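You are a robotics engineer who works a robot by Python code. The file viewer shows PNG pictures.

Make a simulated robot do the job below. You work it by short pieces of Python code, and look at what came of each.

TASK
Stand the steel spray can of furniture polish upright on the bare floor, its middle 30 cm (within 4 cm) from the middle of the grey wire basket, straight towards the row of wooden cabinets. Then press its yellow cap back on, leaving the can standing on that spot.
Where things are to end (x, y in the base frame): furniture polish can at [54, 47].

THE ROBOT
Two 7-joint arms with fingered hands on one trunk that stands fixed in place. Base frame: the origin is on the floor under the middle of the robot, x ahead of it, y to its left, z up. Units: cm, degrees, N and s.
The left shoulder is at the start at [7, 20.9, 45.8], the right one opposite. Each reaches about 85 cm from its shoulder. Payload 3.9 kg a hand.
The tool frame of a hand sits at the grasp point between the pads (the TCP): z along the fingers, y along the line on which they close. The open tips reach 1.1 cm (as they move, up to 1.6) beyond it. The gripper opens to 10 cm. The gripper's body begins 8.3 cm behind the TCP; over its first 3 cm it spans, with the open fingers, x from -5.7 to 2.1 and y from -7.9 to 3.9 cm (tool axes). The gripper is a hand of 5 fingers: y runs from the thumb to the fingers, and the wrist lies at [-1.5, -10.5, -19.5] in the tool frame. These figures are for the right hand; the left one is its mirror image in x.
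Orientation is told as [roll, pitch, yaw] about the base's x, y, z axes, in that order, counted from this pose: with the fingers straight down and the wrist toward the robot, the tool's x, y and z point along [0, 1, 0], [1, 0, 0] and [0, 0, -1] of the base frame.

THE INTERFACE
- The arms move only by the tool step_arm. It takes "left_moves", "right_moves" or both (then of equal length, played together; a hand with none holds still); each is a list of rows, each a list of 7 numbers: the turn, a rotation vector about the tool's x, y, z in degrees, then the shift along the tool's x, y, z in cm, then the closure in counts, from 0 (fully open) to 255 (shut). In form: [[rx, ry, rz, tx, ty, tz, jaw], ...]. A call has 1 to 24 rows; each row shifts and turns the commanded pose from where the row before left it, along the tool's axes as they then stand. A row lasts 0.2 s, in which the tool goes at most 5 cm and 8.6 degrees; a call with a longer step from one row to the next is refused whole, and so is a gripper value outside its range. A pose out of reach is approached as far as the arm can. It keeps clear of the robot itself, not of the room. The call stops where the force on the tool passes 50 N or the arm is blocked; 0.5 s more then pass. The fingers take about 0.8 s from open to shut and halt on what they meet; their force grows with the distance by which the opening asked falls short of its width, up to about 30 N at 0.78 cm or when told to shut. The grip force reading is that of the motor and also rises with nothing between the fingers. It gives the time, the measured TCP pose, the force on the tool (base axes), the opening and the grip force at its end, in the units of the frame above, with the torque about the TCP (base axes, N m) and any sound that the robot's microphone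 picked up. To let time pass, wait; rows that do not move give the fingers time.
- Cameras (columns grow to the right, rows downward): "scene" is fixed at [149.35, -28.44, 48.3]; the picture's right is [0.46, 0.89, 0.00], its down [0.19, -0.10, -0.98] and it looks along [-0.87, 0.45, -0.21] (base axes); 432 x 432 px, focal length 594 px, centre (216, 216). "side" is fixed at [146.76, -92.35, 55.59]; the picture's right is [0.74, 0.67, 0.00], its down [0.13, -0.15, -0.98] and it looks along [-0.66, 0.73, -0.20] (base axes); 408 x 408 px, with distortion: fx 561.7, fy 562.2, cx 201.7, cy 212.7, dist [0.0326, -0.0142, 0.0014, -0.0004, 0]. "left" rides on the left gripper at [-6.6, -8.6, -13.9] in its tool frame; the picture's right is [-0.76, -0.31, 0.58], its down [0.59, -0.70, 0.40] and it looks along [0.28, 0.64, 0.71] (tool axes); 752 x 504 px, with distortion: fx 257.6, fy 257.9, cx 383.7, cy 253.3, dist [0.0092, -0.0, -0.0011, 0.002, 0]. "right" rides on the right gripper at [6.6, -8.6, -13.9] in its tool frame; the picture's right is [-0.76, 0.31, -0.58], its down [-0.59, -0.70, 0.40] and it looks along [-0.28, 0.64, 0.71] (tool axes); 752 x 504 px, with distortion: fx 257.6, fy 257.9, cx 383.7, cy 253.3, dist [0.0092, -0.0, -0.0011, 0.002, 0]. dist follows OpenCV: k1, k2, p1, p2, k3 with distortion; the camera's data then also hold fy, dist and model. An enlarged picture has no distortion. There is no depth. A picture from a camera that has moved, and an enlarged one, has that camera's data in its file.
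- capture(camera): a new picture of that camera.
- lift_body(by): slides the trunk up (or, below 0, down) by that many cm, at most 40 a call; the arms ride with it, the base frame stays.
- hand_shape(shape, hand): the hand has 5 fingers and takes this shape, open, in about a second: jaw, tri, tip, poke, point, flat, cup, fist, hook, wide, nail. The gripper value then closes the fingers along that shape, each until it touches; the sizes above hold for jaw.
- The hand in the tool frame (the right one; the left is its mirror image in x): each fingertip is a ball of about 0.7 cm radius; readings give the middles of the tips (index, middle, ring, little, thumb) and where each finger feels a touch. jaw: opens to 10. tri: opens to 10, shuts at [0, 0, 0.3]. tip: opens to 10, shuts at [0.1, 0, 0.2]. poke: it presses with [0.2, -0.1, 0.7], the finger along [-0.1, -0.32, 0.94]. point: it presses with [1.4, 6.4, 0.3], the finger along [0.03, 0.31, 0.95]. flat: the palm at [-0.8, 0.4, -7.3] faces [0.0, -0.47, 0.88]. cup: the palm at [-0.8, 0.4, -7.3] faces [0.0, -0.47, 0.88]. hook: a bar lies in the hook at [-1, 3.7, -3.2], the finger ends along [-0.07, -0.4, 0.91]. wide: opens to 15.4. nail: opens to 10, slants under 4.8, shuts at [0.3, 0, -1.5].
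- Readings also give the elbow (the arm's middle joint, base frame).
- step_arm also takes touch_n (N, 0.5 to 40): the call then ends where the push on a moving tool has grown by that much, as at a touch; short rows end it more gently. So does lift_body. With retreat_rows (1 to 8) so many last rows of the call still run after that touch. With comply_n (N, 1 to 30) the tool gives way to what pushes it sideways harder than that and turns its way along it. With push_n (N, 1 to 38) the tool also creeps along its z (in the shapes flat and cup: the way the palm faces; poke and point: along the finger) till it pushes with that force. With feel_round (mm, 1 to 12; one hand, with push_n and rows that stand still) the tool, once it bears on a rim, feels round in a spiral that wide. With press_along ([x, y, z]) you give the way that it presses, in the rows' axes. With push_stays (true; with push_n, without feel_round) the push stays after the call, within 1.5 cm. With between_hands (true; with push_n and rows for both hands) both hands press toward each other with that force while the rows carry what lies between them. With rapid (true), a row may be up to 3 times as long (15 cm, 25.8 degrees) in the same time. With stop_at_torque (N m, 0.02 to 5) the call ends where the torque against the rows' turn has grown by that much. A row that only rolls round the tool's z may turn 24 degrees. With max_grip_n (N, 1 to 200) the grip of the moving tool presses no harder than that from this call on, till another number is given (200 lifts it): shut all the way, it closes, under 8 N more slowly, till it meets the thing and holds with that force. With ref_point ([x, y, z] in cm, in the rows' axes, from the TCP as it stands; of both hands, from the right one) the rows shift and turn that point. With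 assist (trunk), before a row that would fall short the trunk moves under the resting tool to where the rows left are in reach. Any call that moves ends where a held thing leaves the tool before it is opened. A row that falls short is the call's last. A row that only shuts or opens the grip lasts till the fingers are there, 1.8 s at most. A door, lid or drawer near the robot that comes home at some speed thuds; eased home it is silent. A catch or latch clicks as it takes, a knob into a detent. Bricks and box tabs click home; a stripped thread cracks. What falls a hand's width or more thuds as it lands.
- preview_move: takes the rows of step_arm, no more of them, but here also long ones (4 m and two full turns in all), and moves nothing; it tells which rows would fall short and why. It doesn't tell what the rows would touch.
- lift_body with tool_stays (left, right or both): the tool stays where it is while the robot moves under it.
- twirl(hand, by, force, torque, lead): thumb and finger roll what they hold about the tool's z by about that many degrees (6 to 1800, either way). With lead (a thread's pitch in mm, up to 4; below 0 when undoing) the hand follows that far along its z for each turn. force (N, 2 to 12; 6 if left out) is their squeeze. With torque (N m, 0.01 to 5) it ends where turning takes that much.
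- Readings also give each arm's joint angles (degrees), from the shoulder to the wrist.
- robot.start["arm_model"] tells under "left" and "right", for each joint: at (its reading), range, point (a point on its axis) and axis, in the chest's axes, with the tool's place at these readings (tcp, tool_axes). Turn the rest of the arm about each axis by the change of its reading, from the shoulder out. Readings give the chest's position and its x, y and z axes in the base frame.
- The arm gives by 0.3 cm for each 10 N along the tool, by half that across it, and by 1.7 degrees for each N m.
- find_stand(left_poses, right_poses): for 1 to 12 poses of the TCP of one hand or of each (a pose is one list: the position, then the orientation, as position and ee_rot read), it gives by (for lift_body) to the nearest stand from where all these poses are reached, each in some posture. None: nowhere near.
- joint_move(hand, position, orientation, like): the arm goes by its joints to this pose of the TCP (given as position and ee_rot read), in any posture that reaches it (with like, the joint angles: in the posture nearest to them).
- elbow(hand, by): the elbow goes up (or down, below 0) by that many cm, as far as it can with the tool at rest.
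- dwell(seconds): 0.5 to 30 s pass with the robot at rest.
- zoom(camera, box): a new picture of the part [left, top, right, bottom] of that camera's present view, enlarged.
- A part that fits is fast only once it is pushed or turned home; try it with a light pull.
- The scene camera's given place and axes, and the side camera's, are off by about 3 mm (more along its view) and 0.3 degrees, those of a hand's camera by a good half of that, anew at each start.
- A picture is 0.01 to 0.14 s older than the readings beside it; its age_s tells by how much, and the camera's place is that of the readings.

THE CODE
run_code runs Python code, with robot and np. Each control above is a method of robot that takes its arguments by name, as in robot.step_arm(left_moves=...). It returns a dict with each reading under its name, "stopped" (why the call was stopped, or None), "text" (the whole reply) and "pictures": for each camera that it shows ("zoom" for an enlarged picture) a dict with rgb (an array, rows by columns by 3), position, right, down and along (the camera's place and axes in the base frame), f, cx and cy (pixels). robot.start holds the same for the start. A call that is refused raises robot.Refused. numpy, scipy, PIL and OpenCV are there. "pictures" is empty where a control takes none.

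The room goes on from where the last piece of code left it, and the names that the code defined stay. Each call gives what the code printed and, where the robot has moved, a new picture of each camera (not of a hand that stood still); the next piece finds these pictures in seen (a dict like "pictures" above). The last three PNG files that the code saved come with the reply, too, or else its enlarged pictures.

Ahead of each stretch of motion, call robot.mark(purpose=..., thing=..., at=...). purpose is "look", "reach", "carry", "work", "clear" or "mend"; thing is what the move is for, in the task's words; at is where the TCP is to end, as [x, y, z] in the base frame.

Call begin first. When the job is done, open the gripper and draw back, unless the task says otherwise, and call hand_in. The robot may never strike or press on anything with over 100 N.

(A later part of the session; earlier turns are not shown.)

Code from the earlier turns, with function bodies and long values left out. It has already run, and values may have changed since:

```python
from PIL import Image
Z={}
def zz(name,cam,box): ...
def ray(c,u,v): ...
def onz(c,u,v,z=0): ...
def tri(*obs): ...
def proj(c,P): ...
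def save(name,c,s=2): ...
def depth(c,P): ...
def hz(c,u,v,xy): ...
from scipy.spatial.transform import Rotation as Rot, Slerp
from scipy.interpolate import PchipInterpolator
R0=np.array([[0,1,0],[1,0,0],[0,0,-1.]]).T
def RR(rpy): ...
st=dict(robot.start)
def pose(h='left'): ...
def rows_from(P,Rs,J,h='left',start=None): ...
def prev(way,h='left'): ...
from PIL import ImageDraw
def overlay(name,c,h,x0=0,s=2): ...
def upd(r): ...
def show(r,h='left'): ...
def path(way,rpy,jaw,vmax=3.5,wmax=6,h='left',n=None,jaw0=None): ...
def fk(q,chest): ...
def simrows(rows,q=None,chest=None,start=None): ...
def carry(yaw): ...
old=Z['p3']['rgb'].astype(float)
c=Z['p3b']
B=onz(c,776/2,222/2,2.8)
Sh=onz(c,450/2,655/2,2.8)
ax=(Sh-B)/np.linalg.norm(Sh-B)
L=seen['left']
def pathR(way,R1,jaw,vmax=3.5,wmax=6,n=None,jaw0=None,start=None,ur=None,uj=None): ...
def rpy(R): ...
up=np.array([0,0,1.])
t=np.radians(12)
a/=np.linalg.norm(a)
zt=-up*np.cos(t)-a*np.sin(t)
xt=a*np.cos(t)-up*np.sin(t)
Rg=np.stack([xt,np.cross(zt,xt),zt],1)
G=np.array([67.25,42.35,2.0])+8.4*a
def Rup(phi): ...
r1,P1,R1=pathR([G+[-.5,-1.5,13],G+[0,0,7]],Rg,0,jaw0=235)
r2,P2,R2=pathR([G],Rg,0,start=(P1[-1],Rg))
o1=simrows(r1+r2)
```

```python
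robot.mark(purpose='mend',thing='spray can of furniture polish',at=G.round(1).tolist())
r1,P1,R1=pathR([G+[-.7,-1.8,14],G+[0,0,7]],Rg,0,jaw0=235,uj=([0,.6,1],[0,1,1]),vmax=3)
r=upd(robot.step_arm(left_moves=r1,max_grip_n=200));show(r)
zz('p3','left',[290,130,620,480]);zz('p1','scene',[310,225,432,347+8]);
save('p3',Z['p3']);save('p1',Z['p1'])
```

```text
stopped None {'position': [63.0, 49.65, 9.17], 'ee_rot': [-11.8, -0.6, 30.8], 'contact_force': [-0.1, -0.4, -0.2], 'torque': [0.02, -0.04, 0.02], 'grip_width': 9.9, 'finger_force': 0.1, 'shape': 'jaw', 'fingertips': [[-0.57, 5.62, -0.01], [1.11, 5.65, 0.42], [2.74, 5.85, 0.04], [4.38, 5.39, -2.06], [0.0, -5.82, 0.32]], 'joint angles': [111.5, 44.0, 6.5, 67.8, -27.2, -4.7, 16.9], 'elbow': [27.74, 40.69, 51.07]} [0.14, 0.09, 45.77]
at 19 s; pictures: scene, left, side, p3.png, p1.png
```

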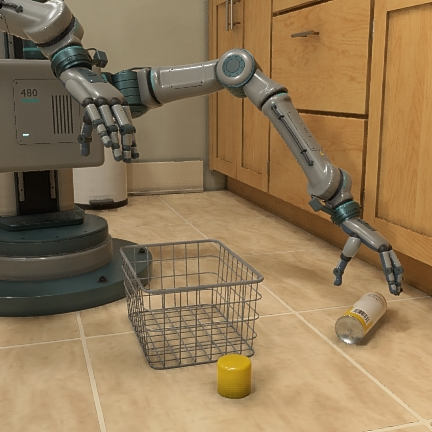

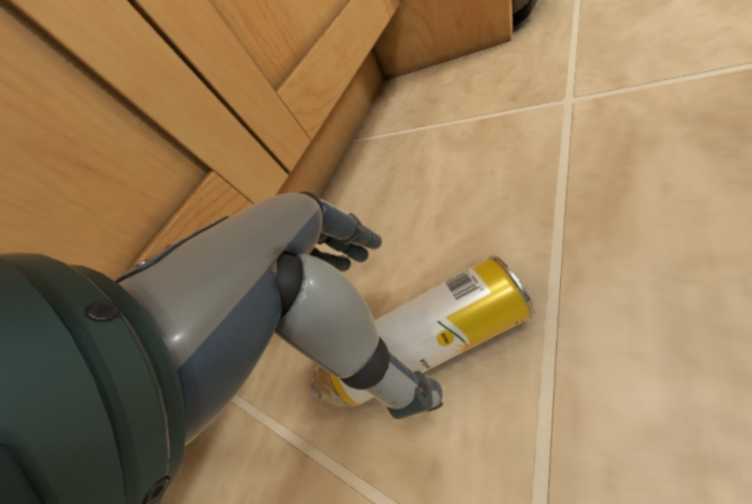

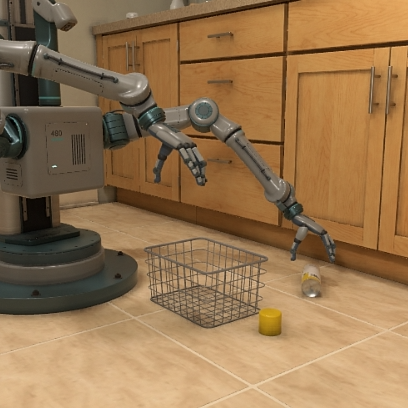

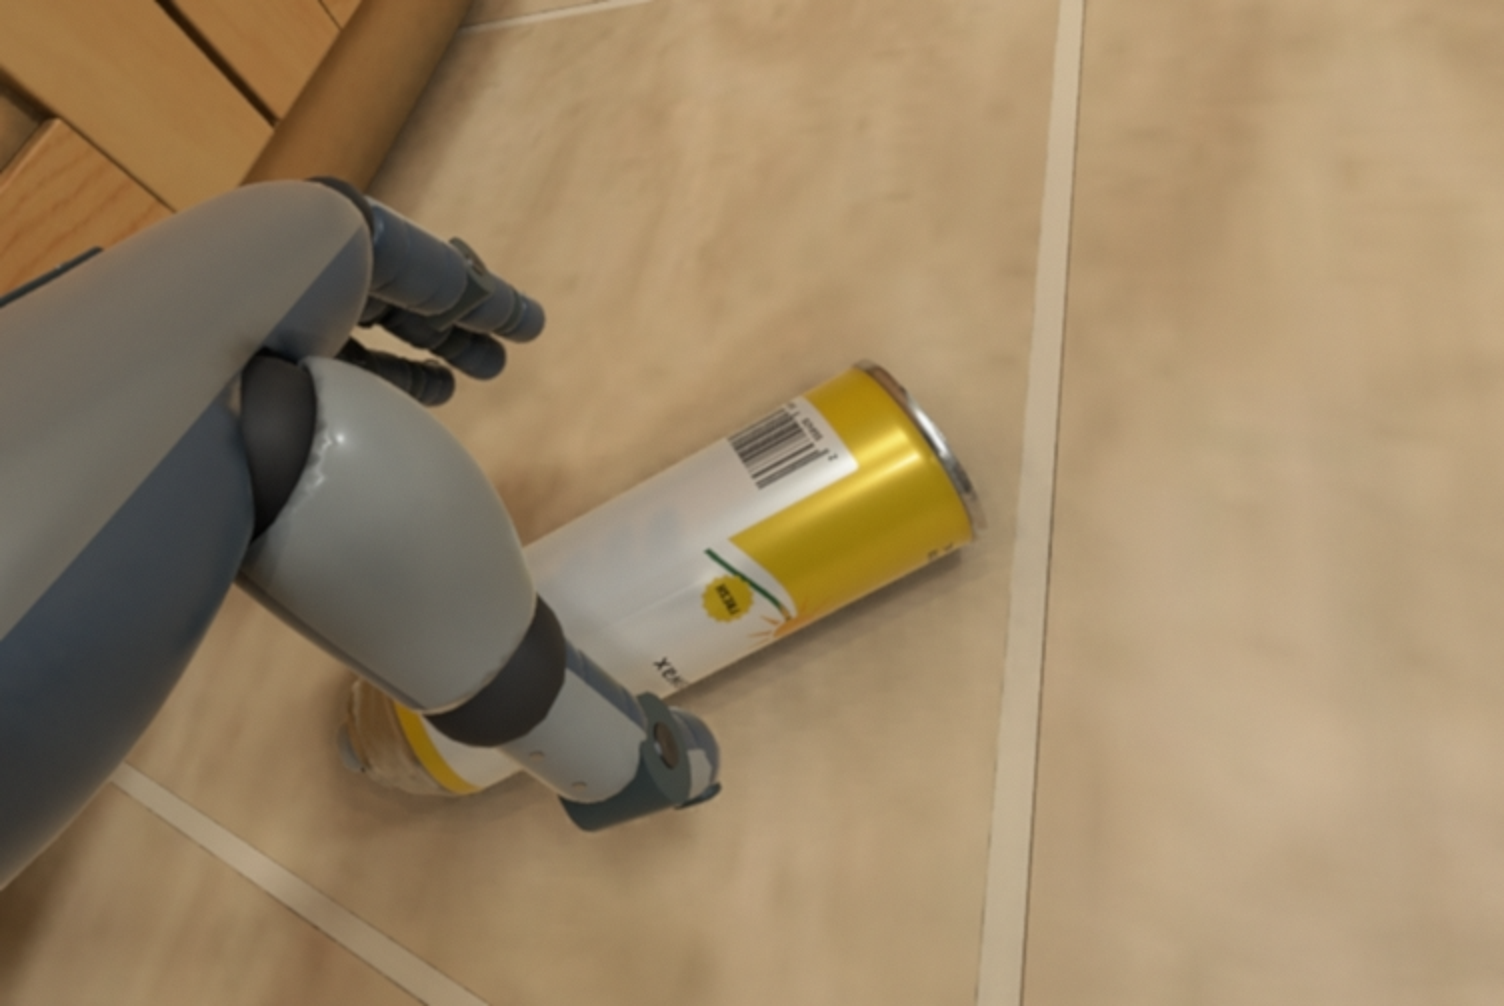

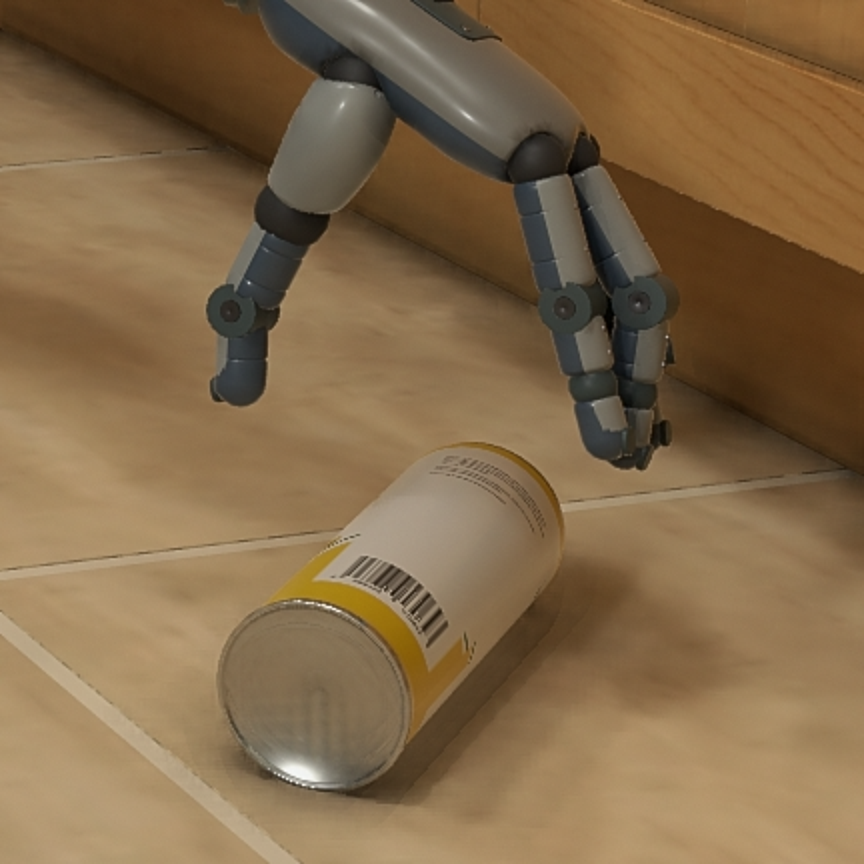

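```python
from scipy.optimize import least_squares
def rd(c,u,v,p0,d0):
    p,d=ray(c,u,v);n=np.cross(d,d0);return abs((p-p0)@n)/np.linalg.norm(n)
obs=[(Z['p3'],u/2,v/2) for u,v in((850,373),(525,548),(965,545),(690,685),(480,789))]
def res(x):
    p0=np.array([x[0],49.5,2.8]);d0=np.array([np.cos(x[1]),np.sin(x[1]),0]);return [rd(c,u,v,p0,d0)-x[2] for c,u,v in obs]
s=least_squares(res,[62.9,np.radians(121),2.78]);print(s.x[0],np.degrees(s.x[1]),s.x[2],np.round(s.fun,2))
G2=G+[s.x[0]-62.9,0,-0.1]
print(G2)
if abs(s.x[0]-62.9)<0.8 and abs(np.degrees(s.x[1])-121.3)<3:
    rows,_,_=pathR([G2],Rg,35,jaw0=0,vmax=2.0)
    r=upd(robot.step_arm(left_moves=rows));show(r)
    if not r['stopped']:
        r=upd(robot.step_arm(left_moves=[[0,0,0,0,0,0,255],[0,0,0,0,0,0,255]]));show(r)
    zz('p3','left',[250,130,620,480]);zz('p1','scene',[310,245,422,357]);zz('p2','side',[270,230,350,310])
    save('p3',Z['p3'],1);save('p1',Z['p1']);save('p2',Z['p2'])
```

```text
62.9844745923676 121.01812842553079 2.756440992607913 [-0.02  0.02 -0.03  0.03  0.  ]
[62.97362996 49.52934775  1.9       ]
stopped None {'position': [63.02, 49.53, 1.88], 'ee_rot': [-12.1, 0.1, 31.1], 'contact_force': [0.4, 1.4, -0.3], 'torque': [-0.01, 0.03, 0.02], 'grip_width': 8.66, 'finger_force': 0.2, 'shape': 'jaw', 'fingertips': [[-0.56, 4.97, 0.25], [1.09, 5.14, 0.4], [2.77, 5.1, 0.03], [4.29, 4.85, -1.85], [-0.05, -5.06, 0.27]], 'joint angles': [92.7, 44.8, 20.8, 55.9, -27.5, -3.9, 13.4], 'elbow': [28.35, 40.62, 44.08]} [0.14, 0.09, 45.77]
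stopped None {'position': [63.05, 49.52, 1.9], 'ee_rot': [-12.1, 0.1, 31.1], 'contact_force': [0.9, -0.1, 0.1], 'mean force': [-0.03, 0.01, 0.03], 'torque': [0.0, 0.0, -0.07], 'grip_width': 5.0, 'finger_force': 21.3, 'shape': 'jaw', 'fingertips': [[-0.66, 2.86, 0.49], [1.09, 2.22, 0.42], [2.77, 2.36, 0.15], [4.28, 3.2, -1.17], [0.0, -4.06, 0.22]], 'touch': [None, [1.02, 1.75, 0.09], [2.64, 1.83, -0.32], None, [-0.19, -3.42, 0.01]], 'joint angles': [92.8, 44.8, 20.8, 55.9, -27.5, -3.9, 13.3], 'elbow': [28.35, 40.62, 44.08]} [0.14, 0.09, 45.77]
at 23 s; pictures: scene, left, side, p3.png, p1.png, p2.png
```

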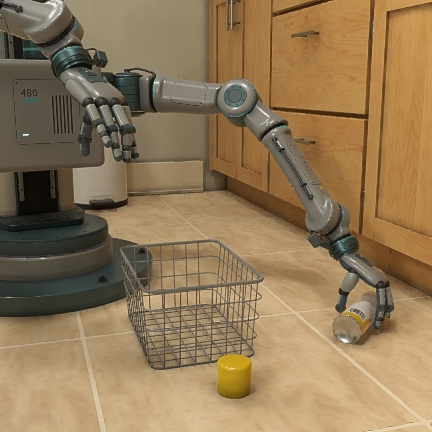

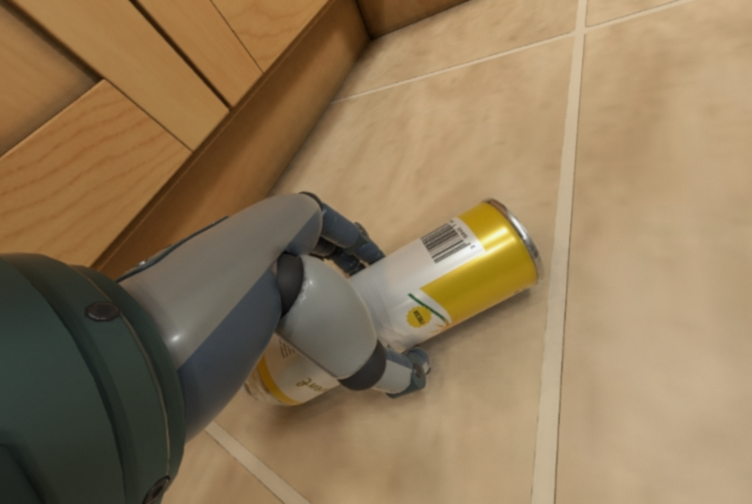

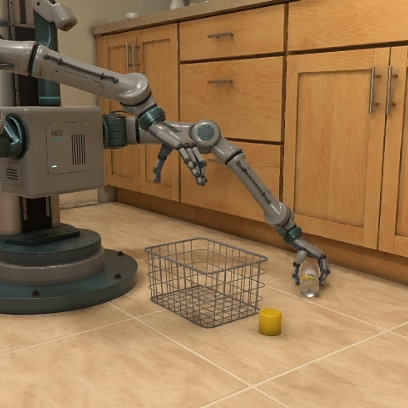

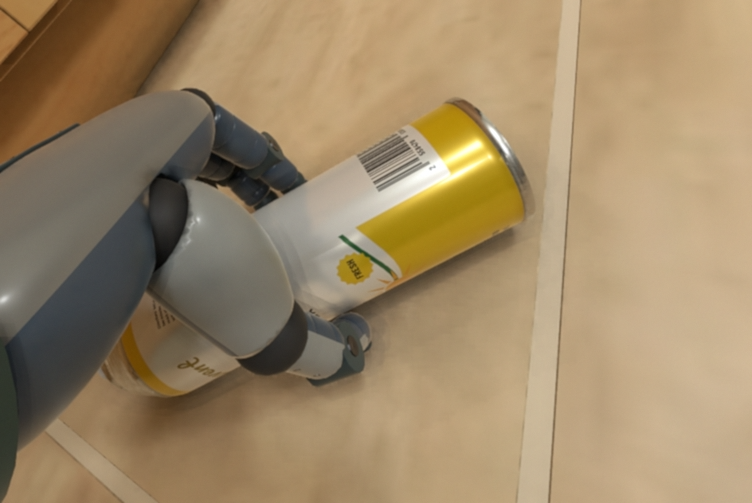

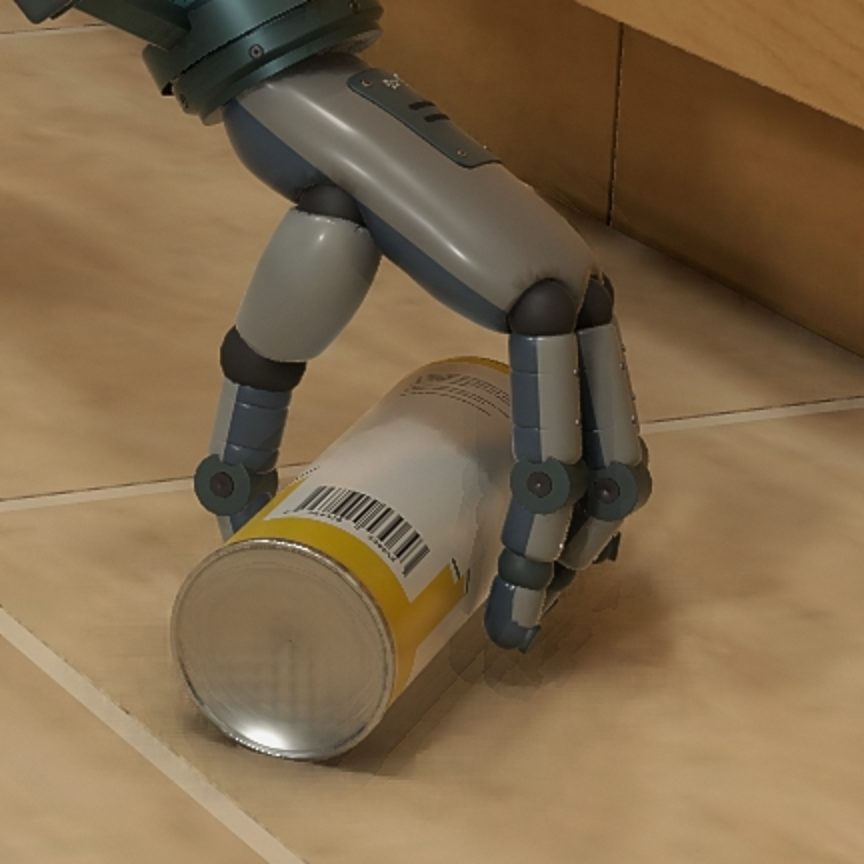

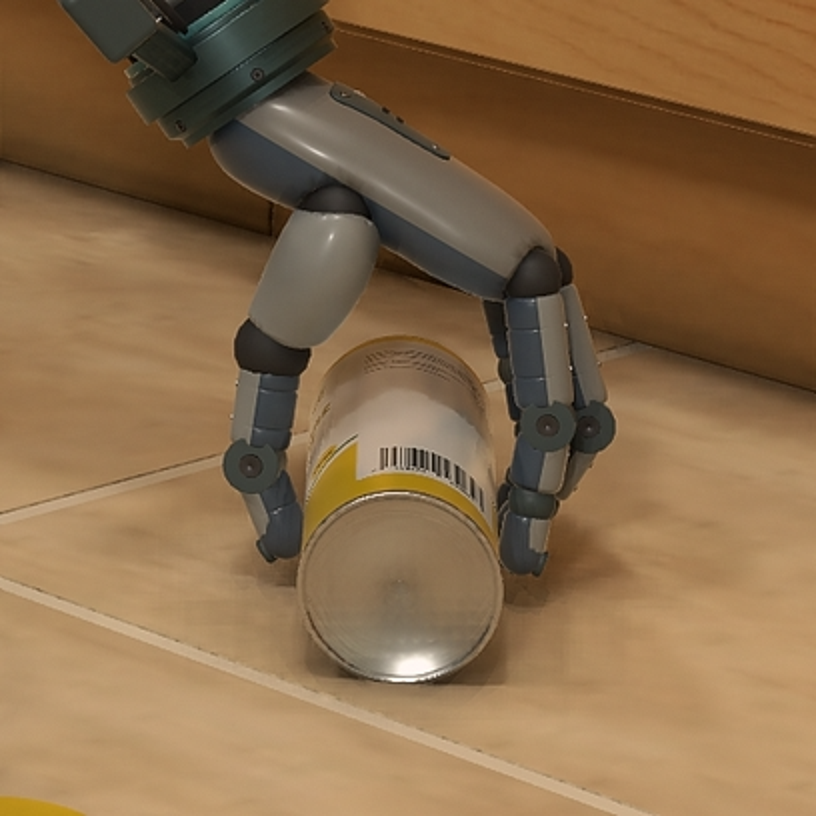

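```python
r=upd(robot.dwell(seconds=1.0));show(r)
zz('p3','left',[250,130,620,480]);zz('p2','side',[270,230,350,310]);save('p3',Z['p3'],1);save('p2',Z['p2'])
```

```text
stopped None {'position': [63.09, 49.35, 1.75], 'ee_rot': [-12.2, 0.1, 31.1], 'contact_force': [0.6, -0.4, -0.7], 'mean force': [-0.07, 0.16, -0.18], 'torque': [-0.03, -0.04, -0.01], 'grip_width': 3.52, 'finger_force': 30.8, 'shape': 'jaw', 'fingertips': [[-0.68, 2.64, 0.35], [1.08, 2.24, 0.43], [2.84, 2.14, 0.05], [4.25, 2.48, -1.11], [-0.24, -3.38, 0.43]], 'touch': [[-0.71, 2.25, -0.41], [0.99, 1.89, -0.03], [2.69, 1.73, -0.41], [4.26, 1.92, -2.65], [-0.34, -3.24, -0.24]], 'joint angles': [92.8, 44.8, 20.7, 56.0, -27.5, -3.7, 13.3], 'elbow': [28.35, 40.62, 44.08]} [0.15, 0.1, 45.77]
at 24 s; pictures: scene, left, side, p3.png, p2.png
```

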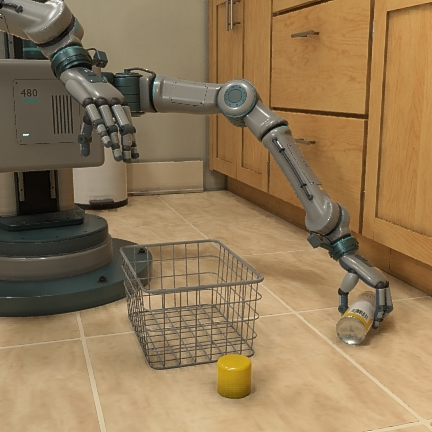

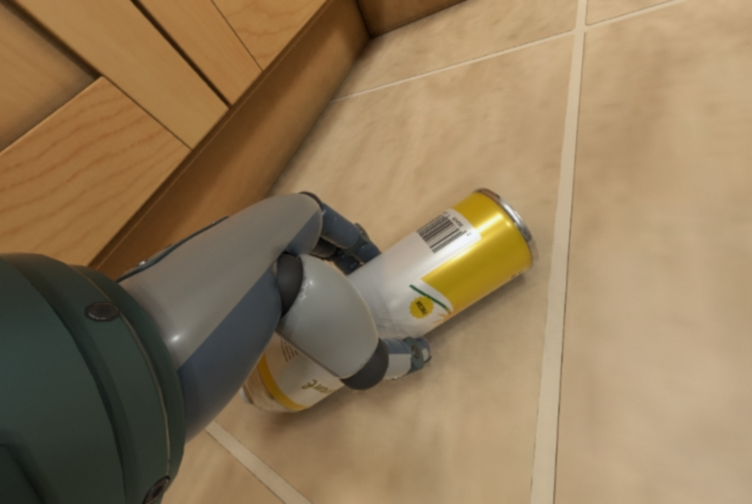

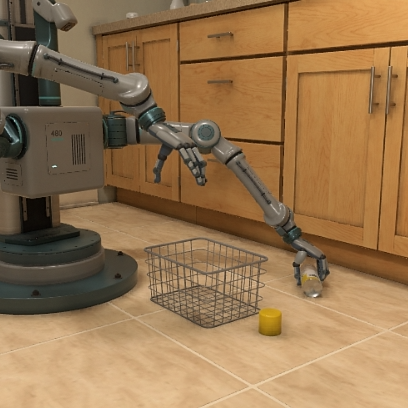

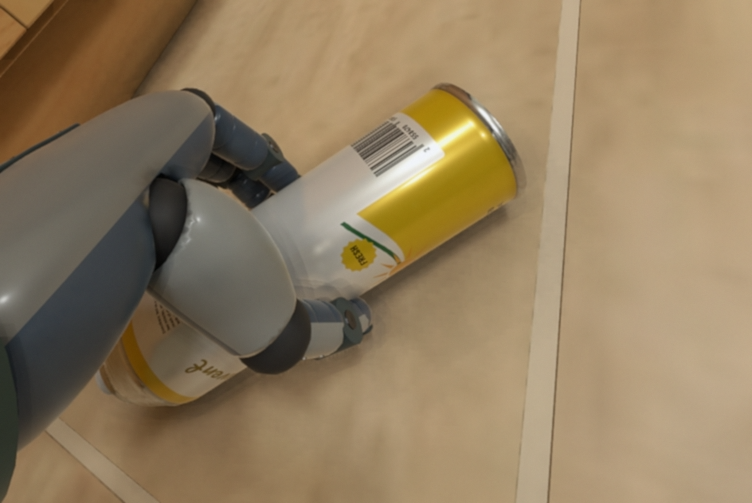

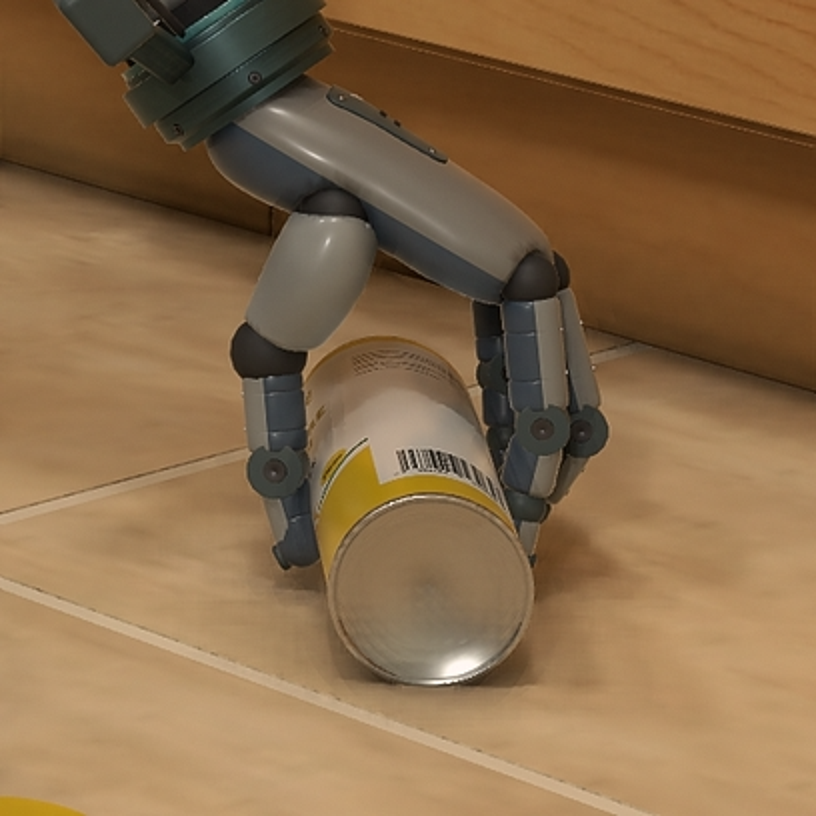

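```python
robot.mark(purpose='mend',thing='spray can of furniture polish',at=[62.5,49.3,5.3])
p,R=pose()
rows,_,_=pathR([p+[-.5,0,3.5]],R,255,n=4)
r=upd(robot.step_arm(left_moves=rows));show(r)
zz('l1','left',[250,130,620,480])
r=upd(robot.dwell(seconds=1.0));show(r)
zz('l2','left',[250,130,620,480]);zz('l2d','side',[270,220,350,300]);zz('l2s','scene',[310,235,422,347])
save('p3',Z['l2']);save('p2',Z['l2d']);save('p1',Z['l2s'])
```

```text
stopped None {'position': [62.46, 49.56, 5.3], 'ee_rot': [-12.2, 0.1, 31.1], 'contact_force': [-0.4, 0.6, -3.5], 'torque': [0.0, -0.02, -0.01], 'grip_width': 3.4, 'finger_force': 30.1, 'shape': 'jaw', 'fingertips': [[-0.68, 2.64, 0.35], [1.08, 2.24, 0.43], [2.84, 2.14, 0.05], [4.25, 2.37, -1.21], [-0.24, -3.48, 0.39]], 'touch': [[-0.59, 2.26, -0.37], [1.03, 1.9, -0.03], [2.66, 1.92, -0.5], [4.39, 1.91, -2.61], [-0.25, -3.17, -0.36]], 'joint angles': [103.6, 44.6, 11.3, 64.2, -26.8, -2.7, 15.0], 'elbow': [28.01, 40.71, 47.94]} [0.15, 0.1, 45.77]
stopped None {'position': [62.47, 49.57, 5.28], 'ee_rot': [-12.2, 0.1, 31.1], 'contact_force': [-0.5, -0.7, -2.9], 'mean force': [0.25, -0.05, -2.94], 'torque': [-0.01, -0.02, 0.01], 'grip_width': 3.42, 'finger_force': 30.0, 'shape': 'jaw', 'fingertips': [[-0.68, 2.64, 0.35], [1.08, 2.24, 0.43], [2.84, 2.14, 0.05], [4.25, 2.37, -1.21], [-0.24, -3.48, 0.39]], 'touch': [[-0.68, 2.32, -0.39], [1.05, 1.83, 0.0], [2.66, 1.9, -0.5], [4.28, 2.0, -1.69], [-0.08, -3.2, -0.39]], 'joint angles': [103.6, 44.6, 11.4, 64.1, -26.8, -2.8, 15.0], 'elbow': [28.01, 40.71, 47.94]} [0.15, 0.1, 45.77]
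at 27 s; pictures: scene, left, side, p3.png, p2.png, p1.png
```

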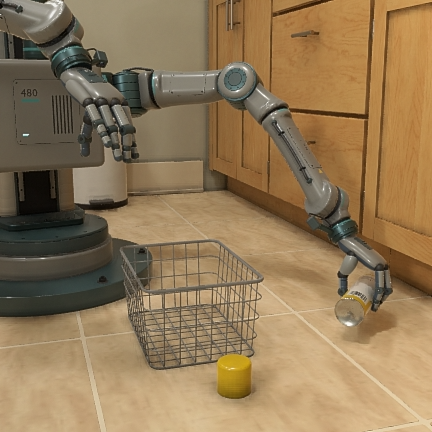

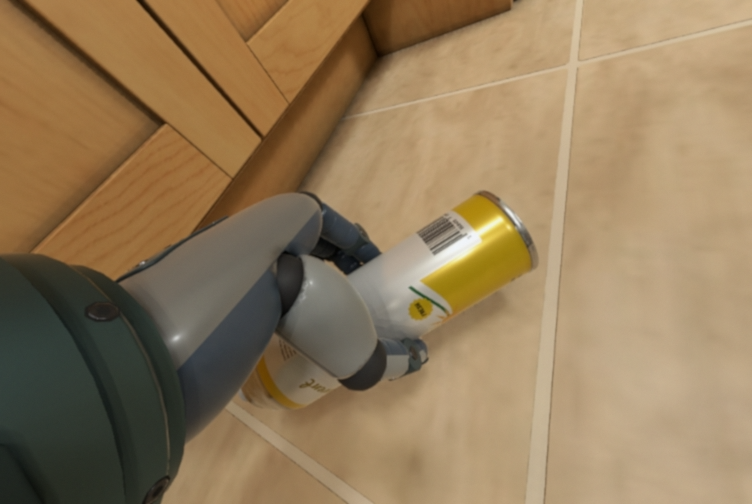

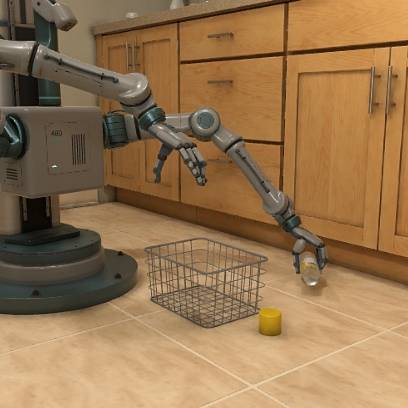

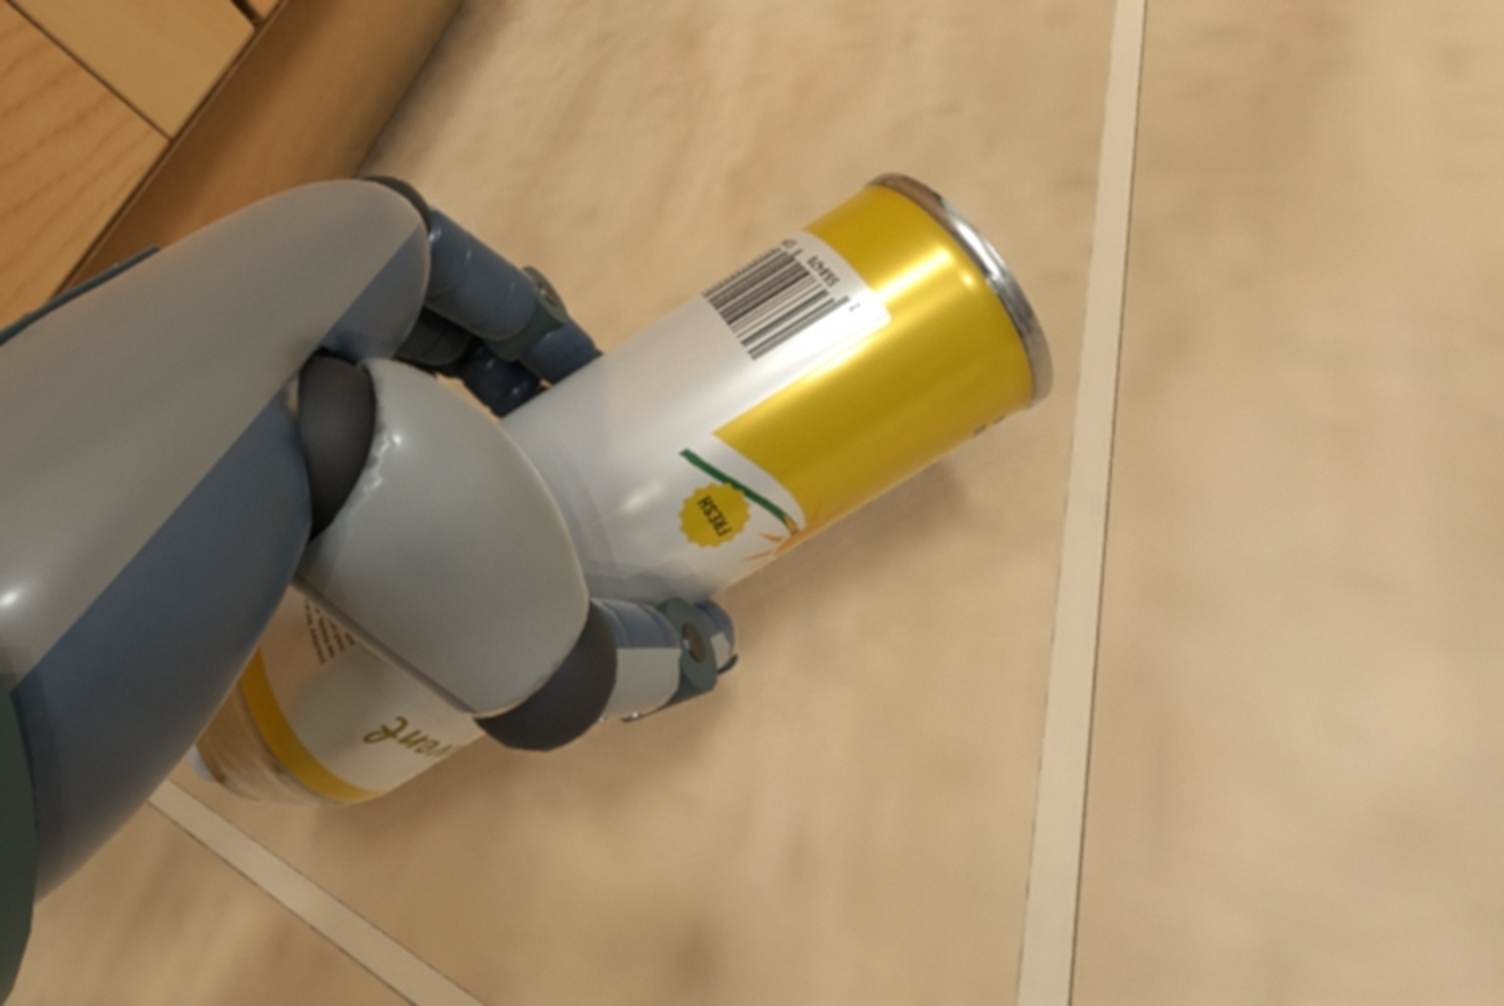

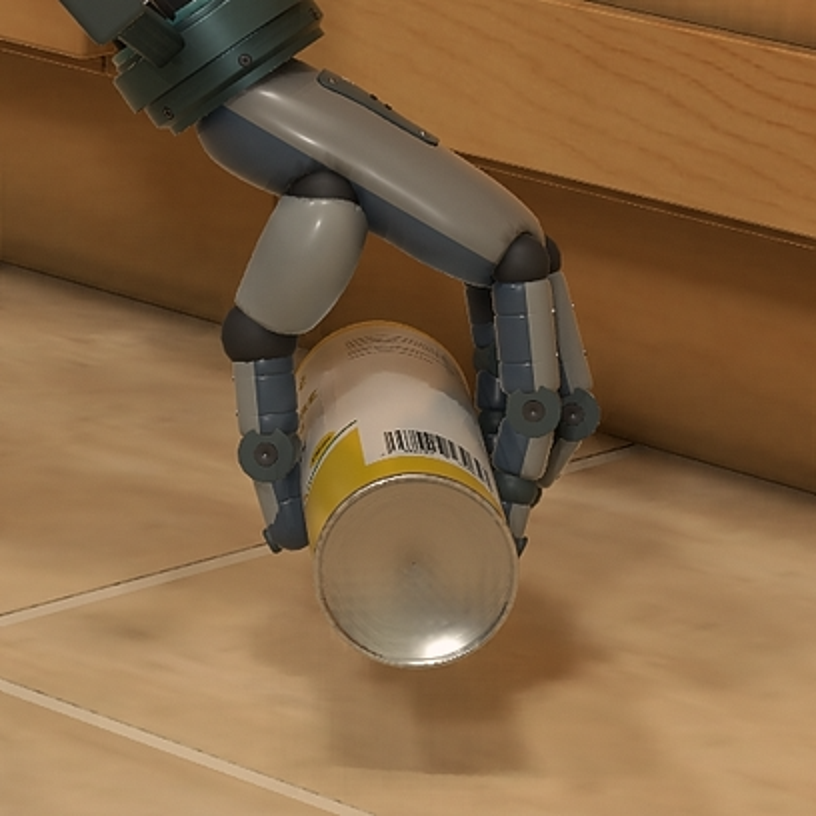

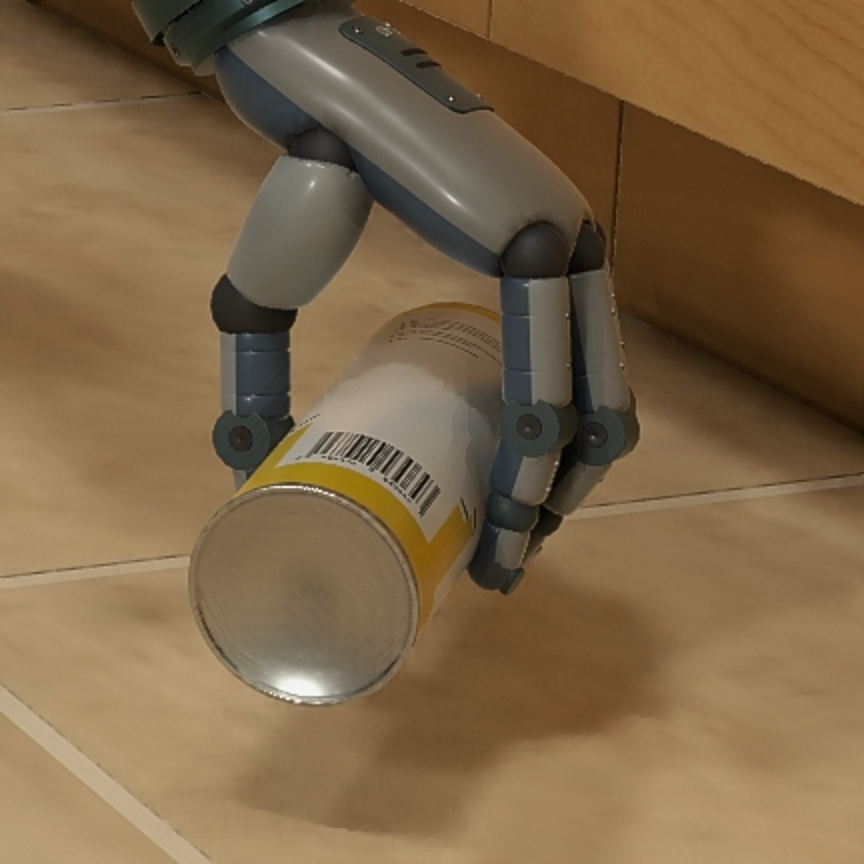

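```python
def dirv(az,el): return np.array([np.cos(el)*np.cos(az),np.cos(el)*np.sin(az),np.sin(el)])
obs=[(Z['l2'],u/2,v/2) for u,v in((865,187),(600,356),(512,412),(1030,404),(730,585),(480,737),(385,790))]
def res(x):
    p0=x[:3];d0=dirv(x[3],x[4]);o=[rd(c,u,v,p0,d0)-2.77 for c,u,v in obs]
    for c,u,v,w in((Z['l2s'],305/2,595/2,.3),(Z['l2d'],417/2,570/2,.15)):
        p,d=ray(c,u,v);o+=list(w*np.cross(d,p0-p))
    o.append(.5*(np.cross(ray(Z['l2'],970/2,290/2)[1],[0,0,0])[0]))
    return o
s=least_squares(res,[67.5,42.7,6.2,np.radians(126),0]);print(s.x[:3],np.degrees(s.x[3:]),np.round(s.fun,2))
p,R=pose();cb=R.T@(s.x[:3]-p);ca=R.T@dirv(*s.x[3:]);print('tool: bottom',cb,'axis',ca)
def circ(c0,n,rad,k=60):
    e1=np.cross(n,[.3,.5,.8]);e1/=np.linalg.norm(e1);e2=np.cross(n,e1);th=np.linspace(0,2*np.pi,k)
    return c0+rad*(np.outer(np.cos(th),e1)+np.outer(np.sin(th),e2))
def draw(name,c,circles,s=2):
    im=Image.fromarray(c['rgb']).resize((c['rgb'].shape[1]*s,c['rgb'].shape[0]*s),Image.BICUBIC);d=ImageDraw.Draw(im)
    for cc in circles:d.line([tuple(q) for q in (proj(c,cc)+.25)*s],fill='red',width=1)
    im.save(name+'.png')
C=[circ(s.x[:3]+h*dirv(*s.x[3:]),dirv(*s.x[3:]),2.78) for h in(0,16.3)]
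draw('p3',Z['l2'],C);draw('p2',Z['l2d'],C);draw('p1',Z['l2s'],C)
```

```text
[66.85011641 42.5316596   6.32073902] [125.24526015   0.52974212] [ 0.   -0.    0.   -0.01  0.    0.04 -0.03 -0.03 -0.03 -0.    0.08  0.05 -0.01  0.  ]
tool: bottom [-8.32194776  0.1131955   0.73427877] axis [ 0.97289014 -0.07229828 -0.21967645]
at 27 s; pictures: p3.png, p2.png, p1.png
```

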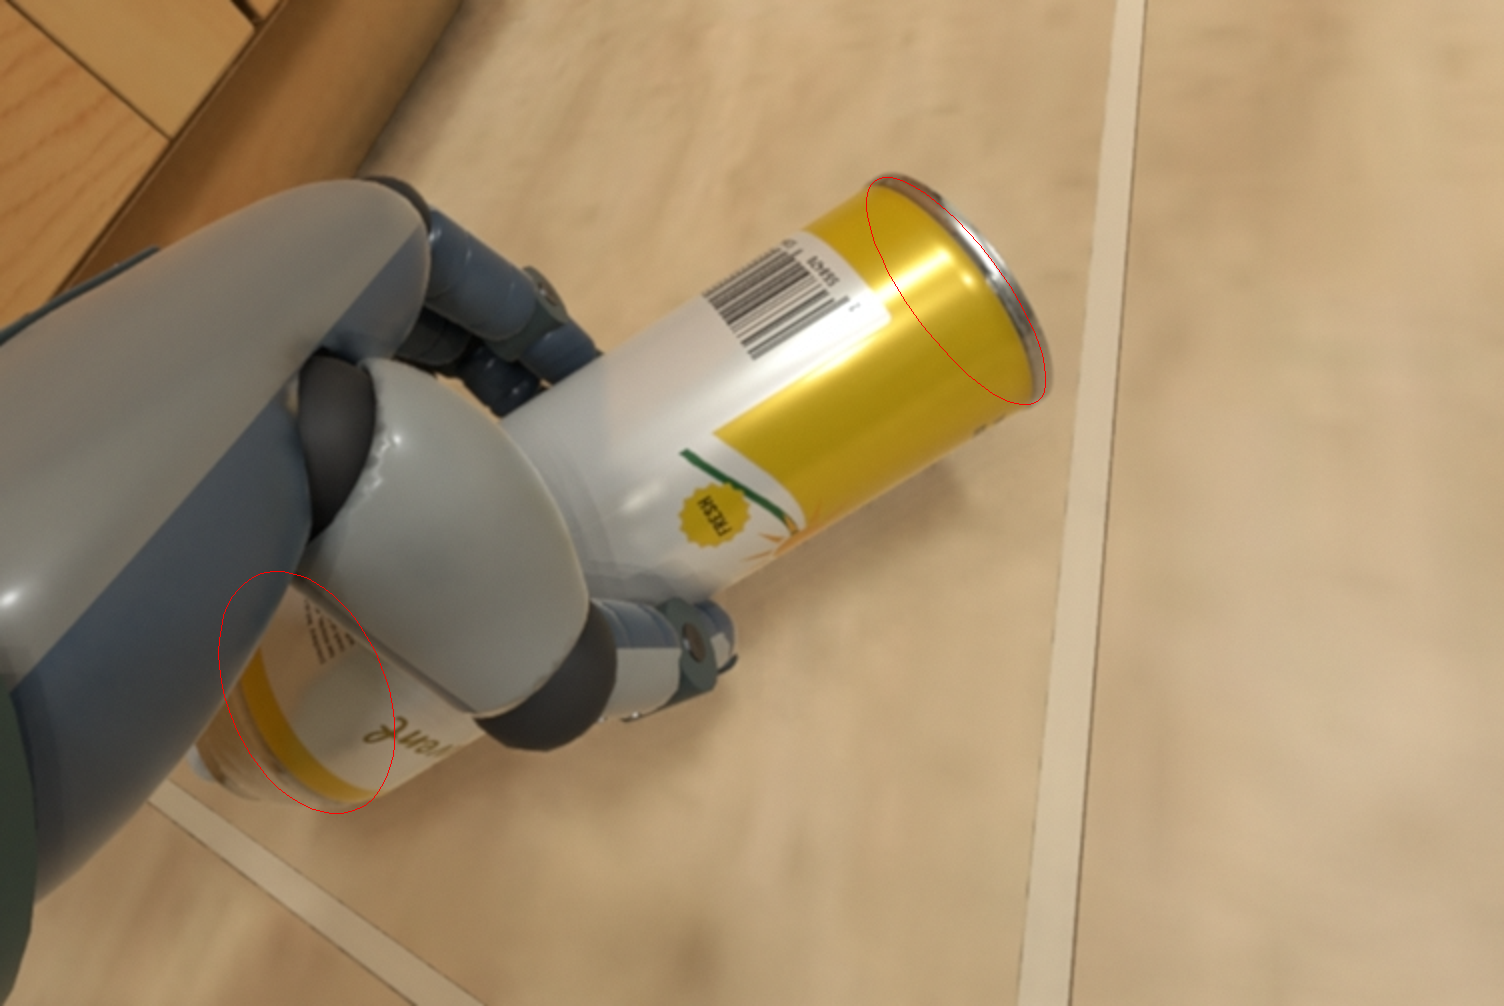

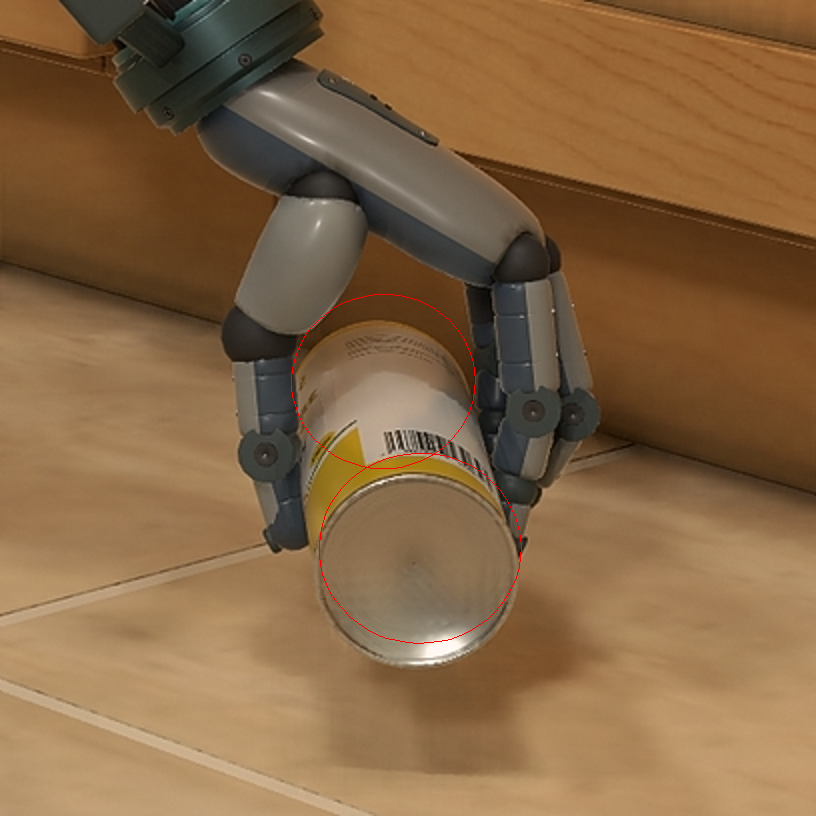

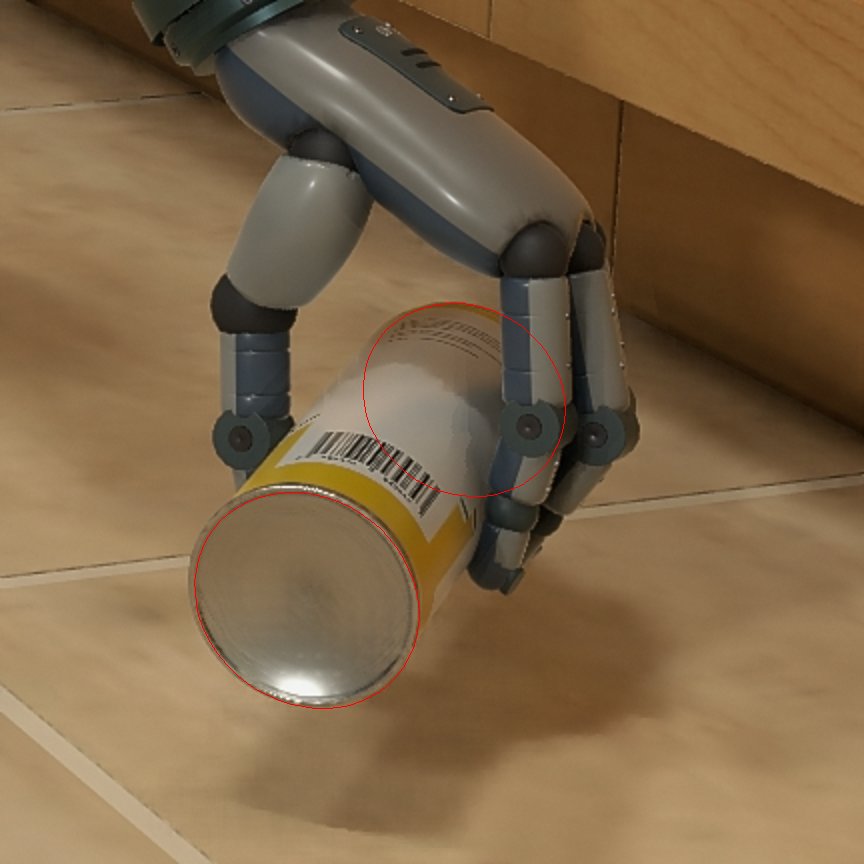

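```python
cb=np.array([-8.45,0.12,0.76]);ca=np.array([0.974,-0.072,-0.214]);ca/=np.linalg.norm(ca)
def level(R,axis_t,to=up):
    v=R@axis_t;k=np.cross(v,to);return Rot.from_rotvec(k/np.linalg.norm(k)*np.arcsin(np.linalg.norm(k))).as_matrix()@R
Rf=level(Rup(40),ca);Tf=np.array([54,47,1.5])-Rf@cb
p,R=pose();n=24
v=np.array([min(1,(i+.7)/3,(n-i-.3)/3) for i in range(n)]);u=np.clip(np.cumsum(v)/v.sum(),0,1)
Rs=Slerp([0,1],Rot.from_matrix([R,Rf]))(u).as_matrix();P=[]
def low(Q): d=Q@ca;return (Q@cb)[2]-2.8*np.sqrt(max(0,1-d[2]**2))
for x,Q in zip(u,Rs):
    q=p+(Tf-p)*x;q[2]=np.interp(x,[0,.2,.8,1],[p[2]+low(R),2.6,2.0,1.5])-low(Q);P.append(q)
rows=rows_from(P,Rs,[255]*n);o=simrows(rows)
for i in range(0,n,2):
    q,Q=P[i+1],Rs[i+1];pts=fk(o[i+1,:7],np.array(st['chest position']))[3]
    print(q.round(1),'noz',(q+Q@(cb+19.6*ca)).round(),'cam',(q+Q@[-6.6,-8.6,-13.9]).round(),'wrist',pts[5].round(),'elbow',pts[3].round(),o[i+1].round())
print(robot.preview_move(left_moves=rows)['text'])
```

```text
[62.2 49.5  5.5] noz [56. 59.  7.] cam [56. 41. 20.] wrist [50. 48. 24.] elbow [29. 40. 49.] [106.  42.   6.  68. -28.   2.  14.   0.]
[61.5 49.3  6.1] noz [56. 59.  9.] cam [54. 40. 19.] wrist [49. 47. 24.] elbow [30. 38. 51.] [110.  35.  -4.  74. -29.  13.   9.   0.]
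[60.9 49.1  6.9] noz [56. 58. 11.] cam [52. 39. 18.] wrist [47. 45. 24.] elbow [32. 35. 52.] [111.  27. -13.  80. -28.  24.   3.   0.]
[60.2 48.9  7.8] noz [56. 58. 13.] cam [50. 38. 17.] wrist [46. 44. 24.] elbow [33. 32. 53.] [112.  20. -19.  86. -27.  35.  -5.   0.]
[59.5 48.7  8.7] noz [57. 57. 16.] cam [48. 37. 16.] wrist [44. 42. 24.] elbow [34. 29. 53.] [111.  14. -23.  91. -26.  45. -14.   0.]
[58.8 48.4  9.5] noz [57. 56. 18.] cam [46. 37. 15.] wrist [43. 42. 23.] elbow [35. 27. 52.] [109.   9. -27.  94. -26.  55. -23.   0.]
[58.1 48.2 10.1] noz [56. 55. 19.] cam [44. 38. 13.] wrist [41. 41. 22.] elbow [35. 25. 51.] [106.   4. -30.  97. -26.  65. -32.   0.]
[57.4 48.  10.5] noz [56. 53. 20.] cam [42. 39. 12.] wrist [39. 41. 21.] elbow [36. 23. 49.] [102.   0. -33.  99. -27.  75. -41.   0.]
[56.7 47.8 10.7] noz [56. 51. 21.] cam [41. 40. 11.] wrist [38. 41. 20.] elbow [36. 21. 47.] [ 97.  -3. -36. 100. -28.  84. -50.   0.]
[56.1 47.6 10.5] noz [55. 50. 22.] cam [39. 42.  9.] wrist [36. 42. 19.] elbow [36. 20. 44.] [ 92.  -6. -40. 100. -28.  93. -60.   0.]
[55.4 47.4 10.1] noz [54. 48. 21.] cam [38. 44.  8.] wrist [35. 43. 17.] elbow [36. 19. 41.] [ 86.  -7. -44.  99. -29. 101. -69.   0.]
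[55.1 47.3  9.9] noz [54. 47. 21.] cam [38. 44.  7.] wrist [34. 43. 16.] elbow [35. 19. 40.] [ 83.  -8. -45.  98. -29. 104. -72.   0.]
every row is in reach
left fingertips at the last pose, as now bent (base frame): [[57.0, 45.4, 9.2], [57.1, 45.9, 10.9], [57.1, 45.8, 12.6], [56.8, 45.0, 14.3], [53.2, 50.1, 10.0]]
at 27 s; pictures: scene, side
```

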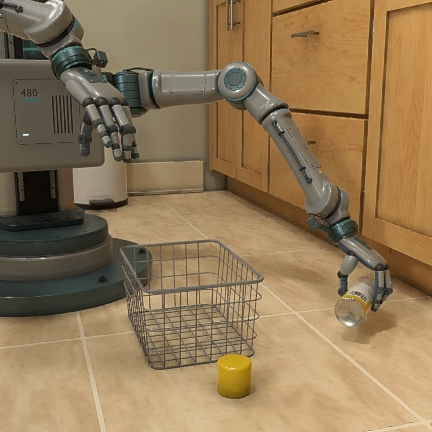

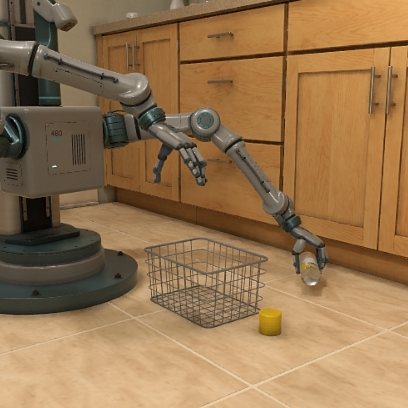

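```python
robot.mark(purpose='mend',thing='spray can of furniture polish',at=(Tf-[0,0,1.5]).round(1).tolist())
r=upd(robot.step_arm(left_moves=rows));show(r)
zz('u1','left',[250,130,620,480]);zz('u1d','side',[225,195,325,295]);zz('u1s','scene',[265,205,395,335])
p,R=pose();C=[circ(p+R@(cb+h*ca),R@ca,2.78) for h in(0,16.3)]
draw('p3',Z['u1'],C);draw('p2',Z['u1d'],C);draw('p1',Z['u1s'],C)
```

```text
stopped None {'position': [55.14, 47.22, 10.05], 'ee_rot': [77.4, 4.5, -49.5], 'contact_force': [0.1, -0.4, -3.1], 'torque': [0.02, -0.05, -0.01], 'grip_width': 3.28, 'finger_force': 29.3, 'shape': 'jaw', 'fingertips': [[-0.59, 2.58, 0.41], [1.08, 2.24, 0.43], [2.85, 2.23, 0.01], [4.27, 2.5, -1.12], [0.0, -3.42, 0.41]], 'touch': [[-0.67, 2.32, -0.47], [1.0, 1.86, 0.02], [2.74, 1.91, -0.45], [4.56, 2.08, -2.67], [0.01, -3.3, -0.33]], 'joint angles': [81.2, -10.8, -48.0, 98.3, -25.5, 102.6, -68.8], 'elbow': [35.19, 17.67, 39.09]} [0.11, 0.01, 45.65]
at 32 s; pictures: scene, left, side, p3.png, p2.png, p1.png
```

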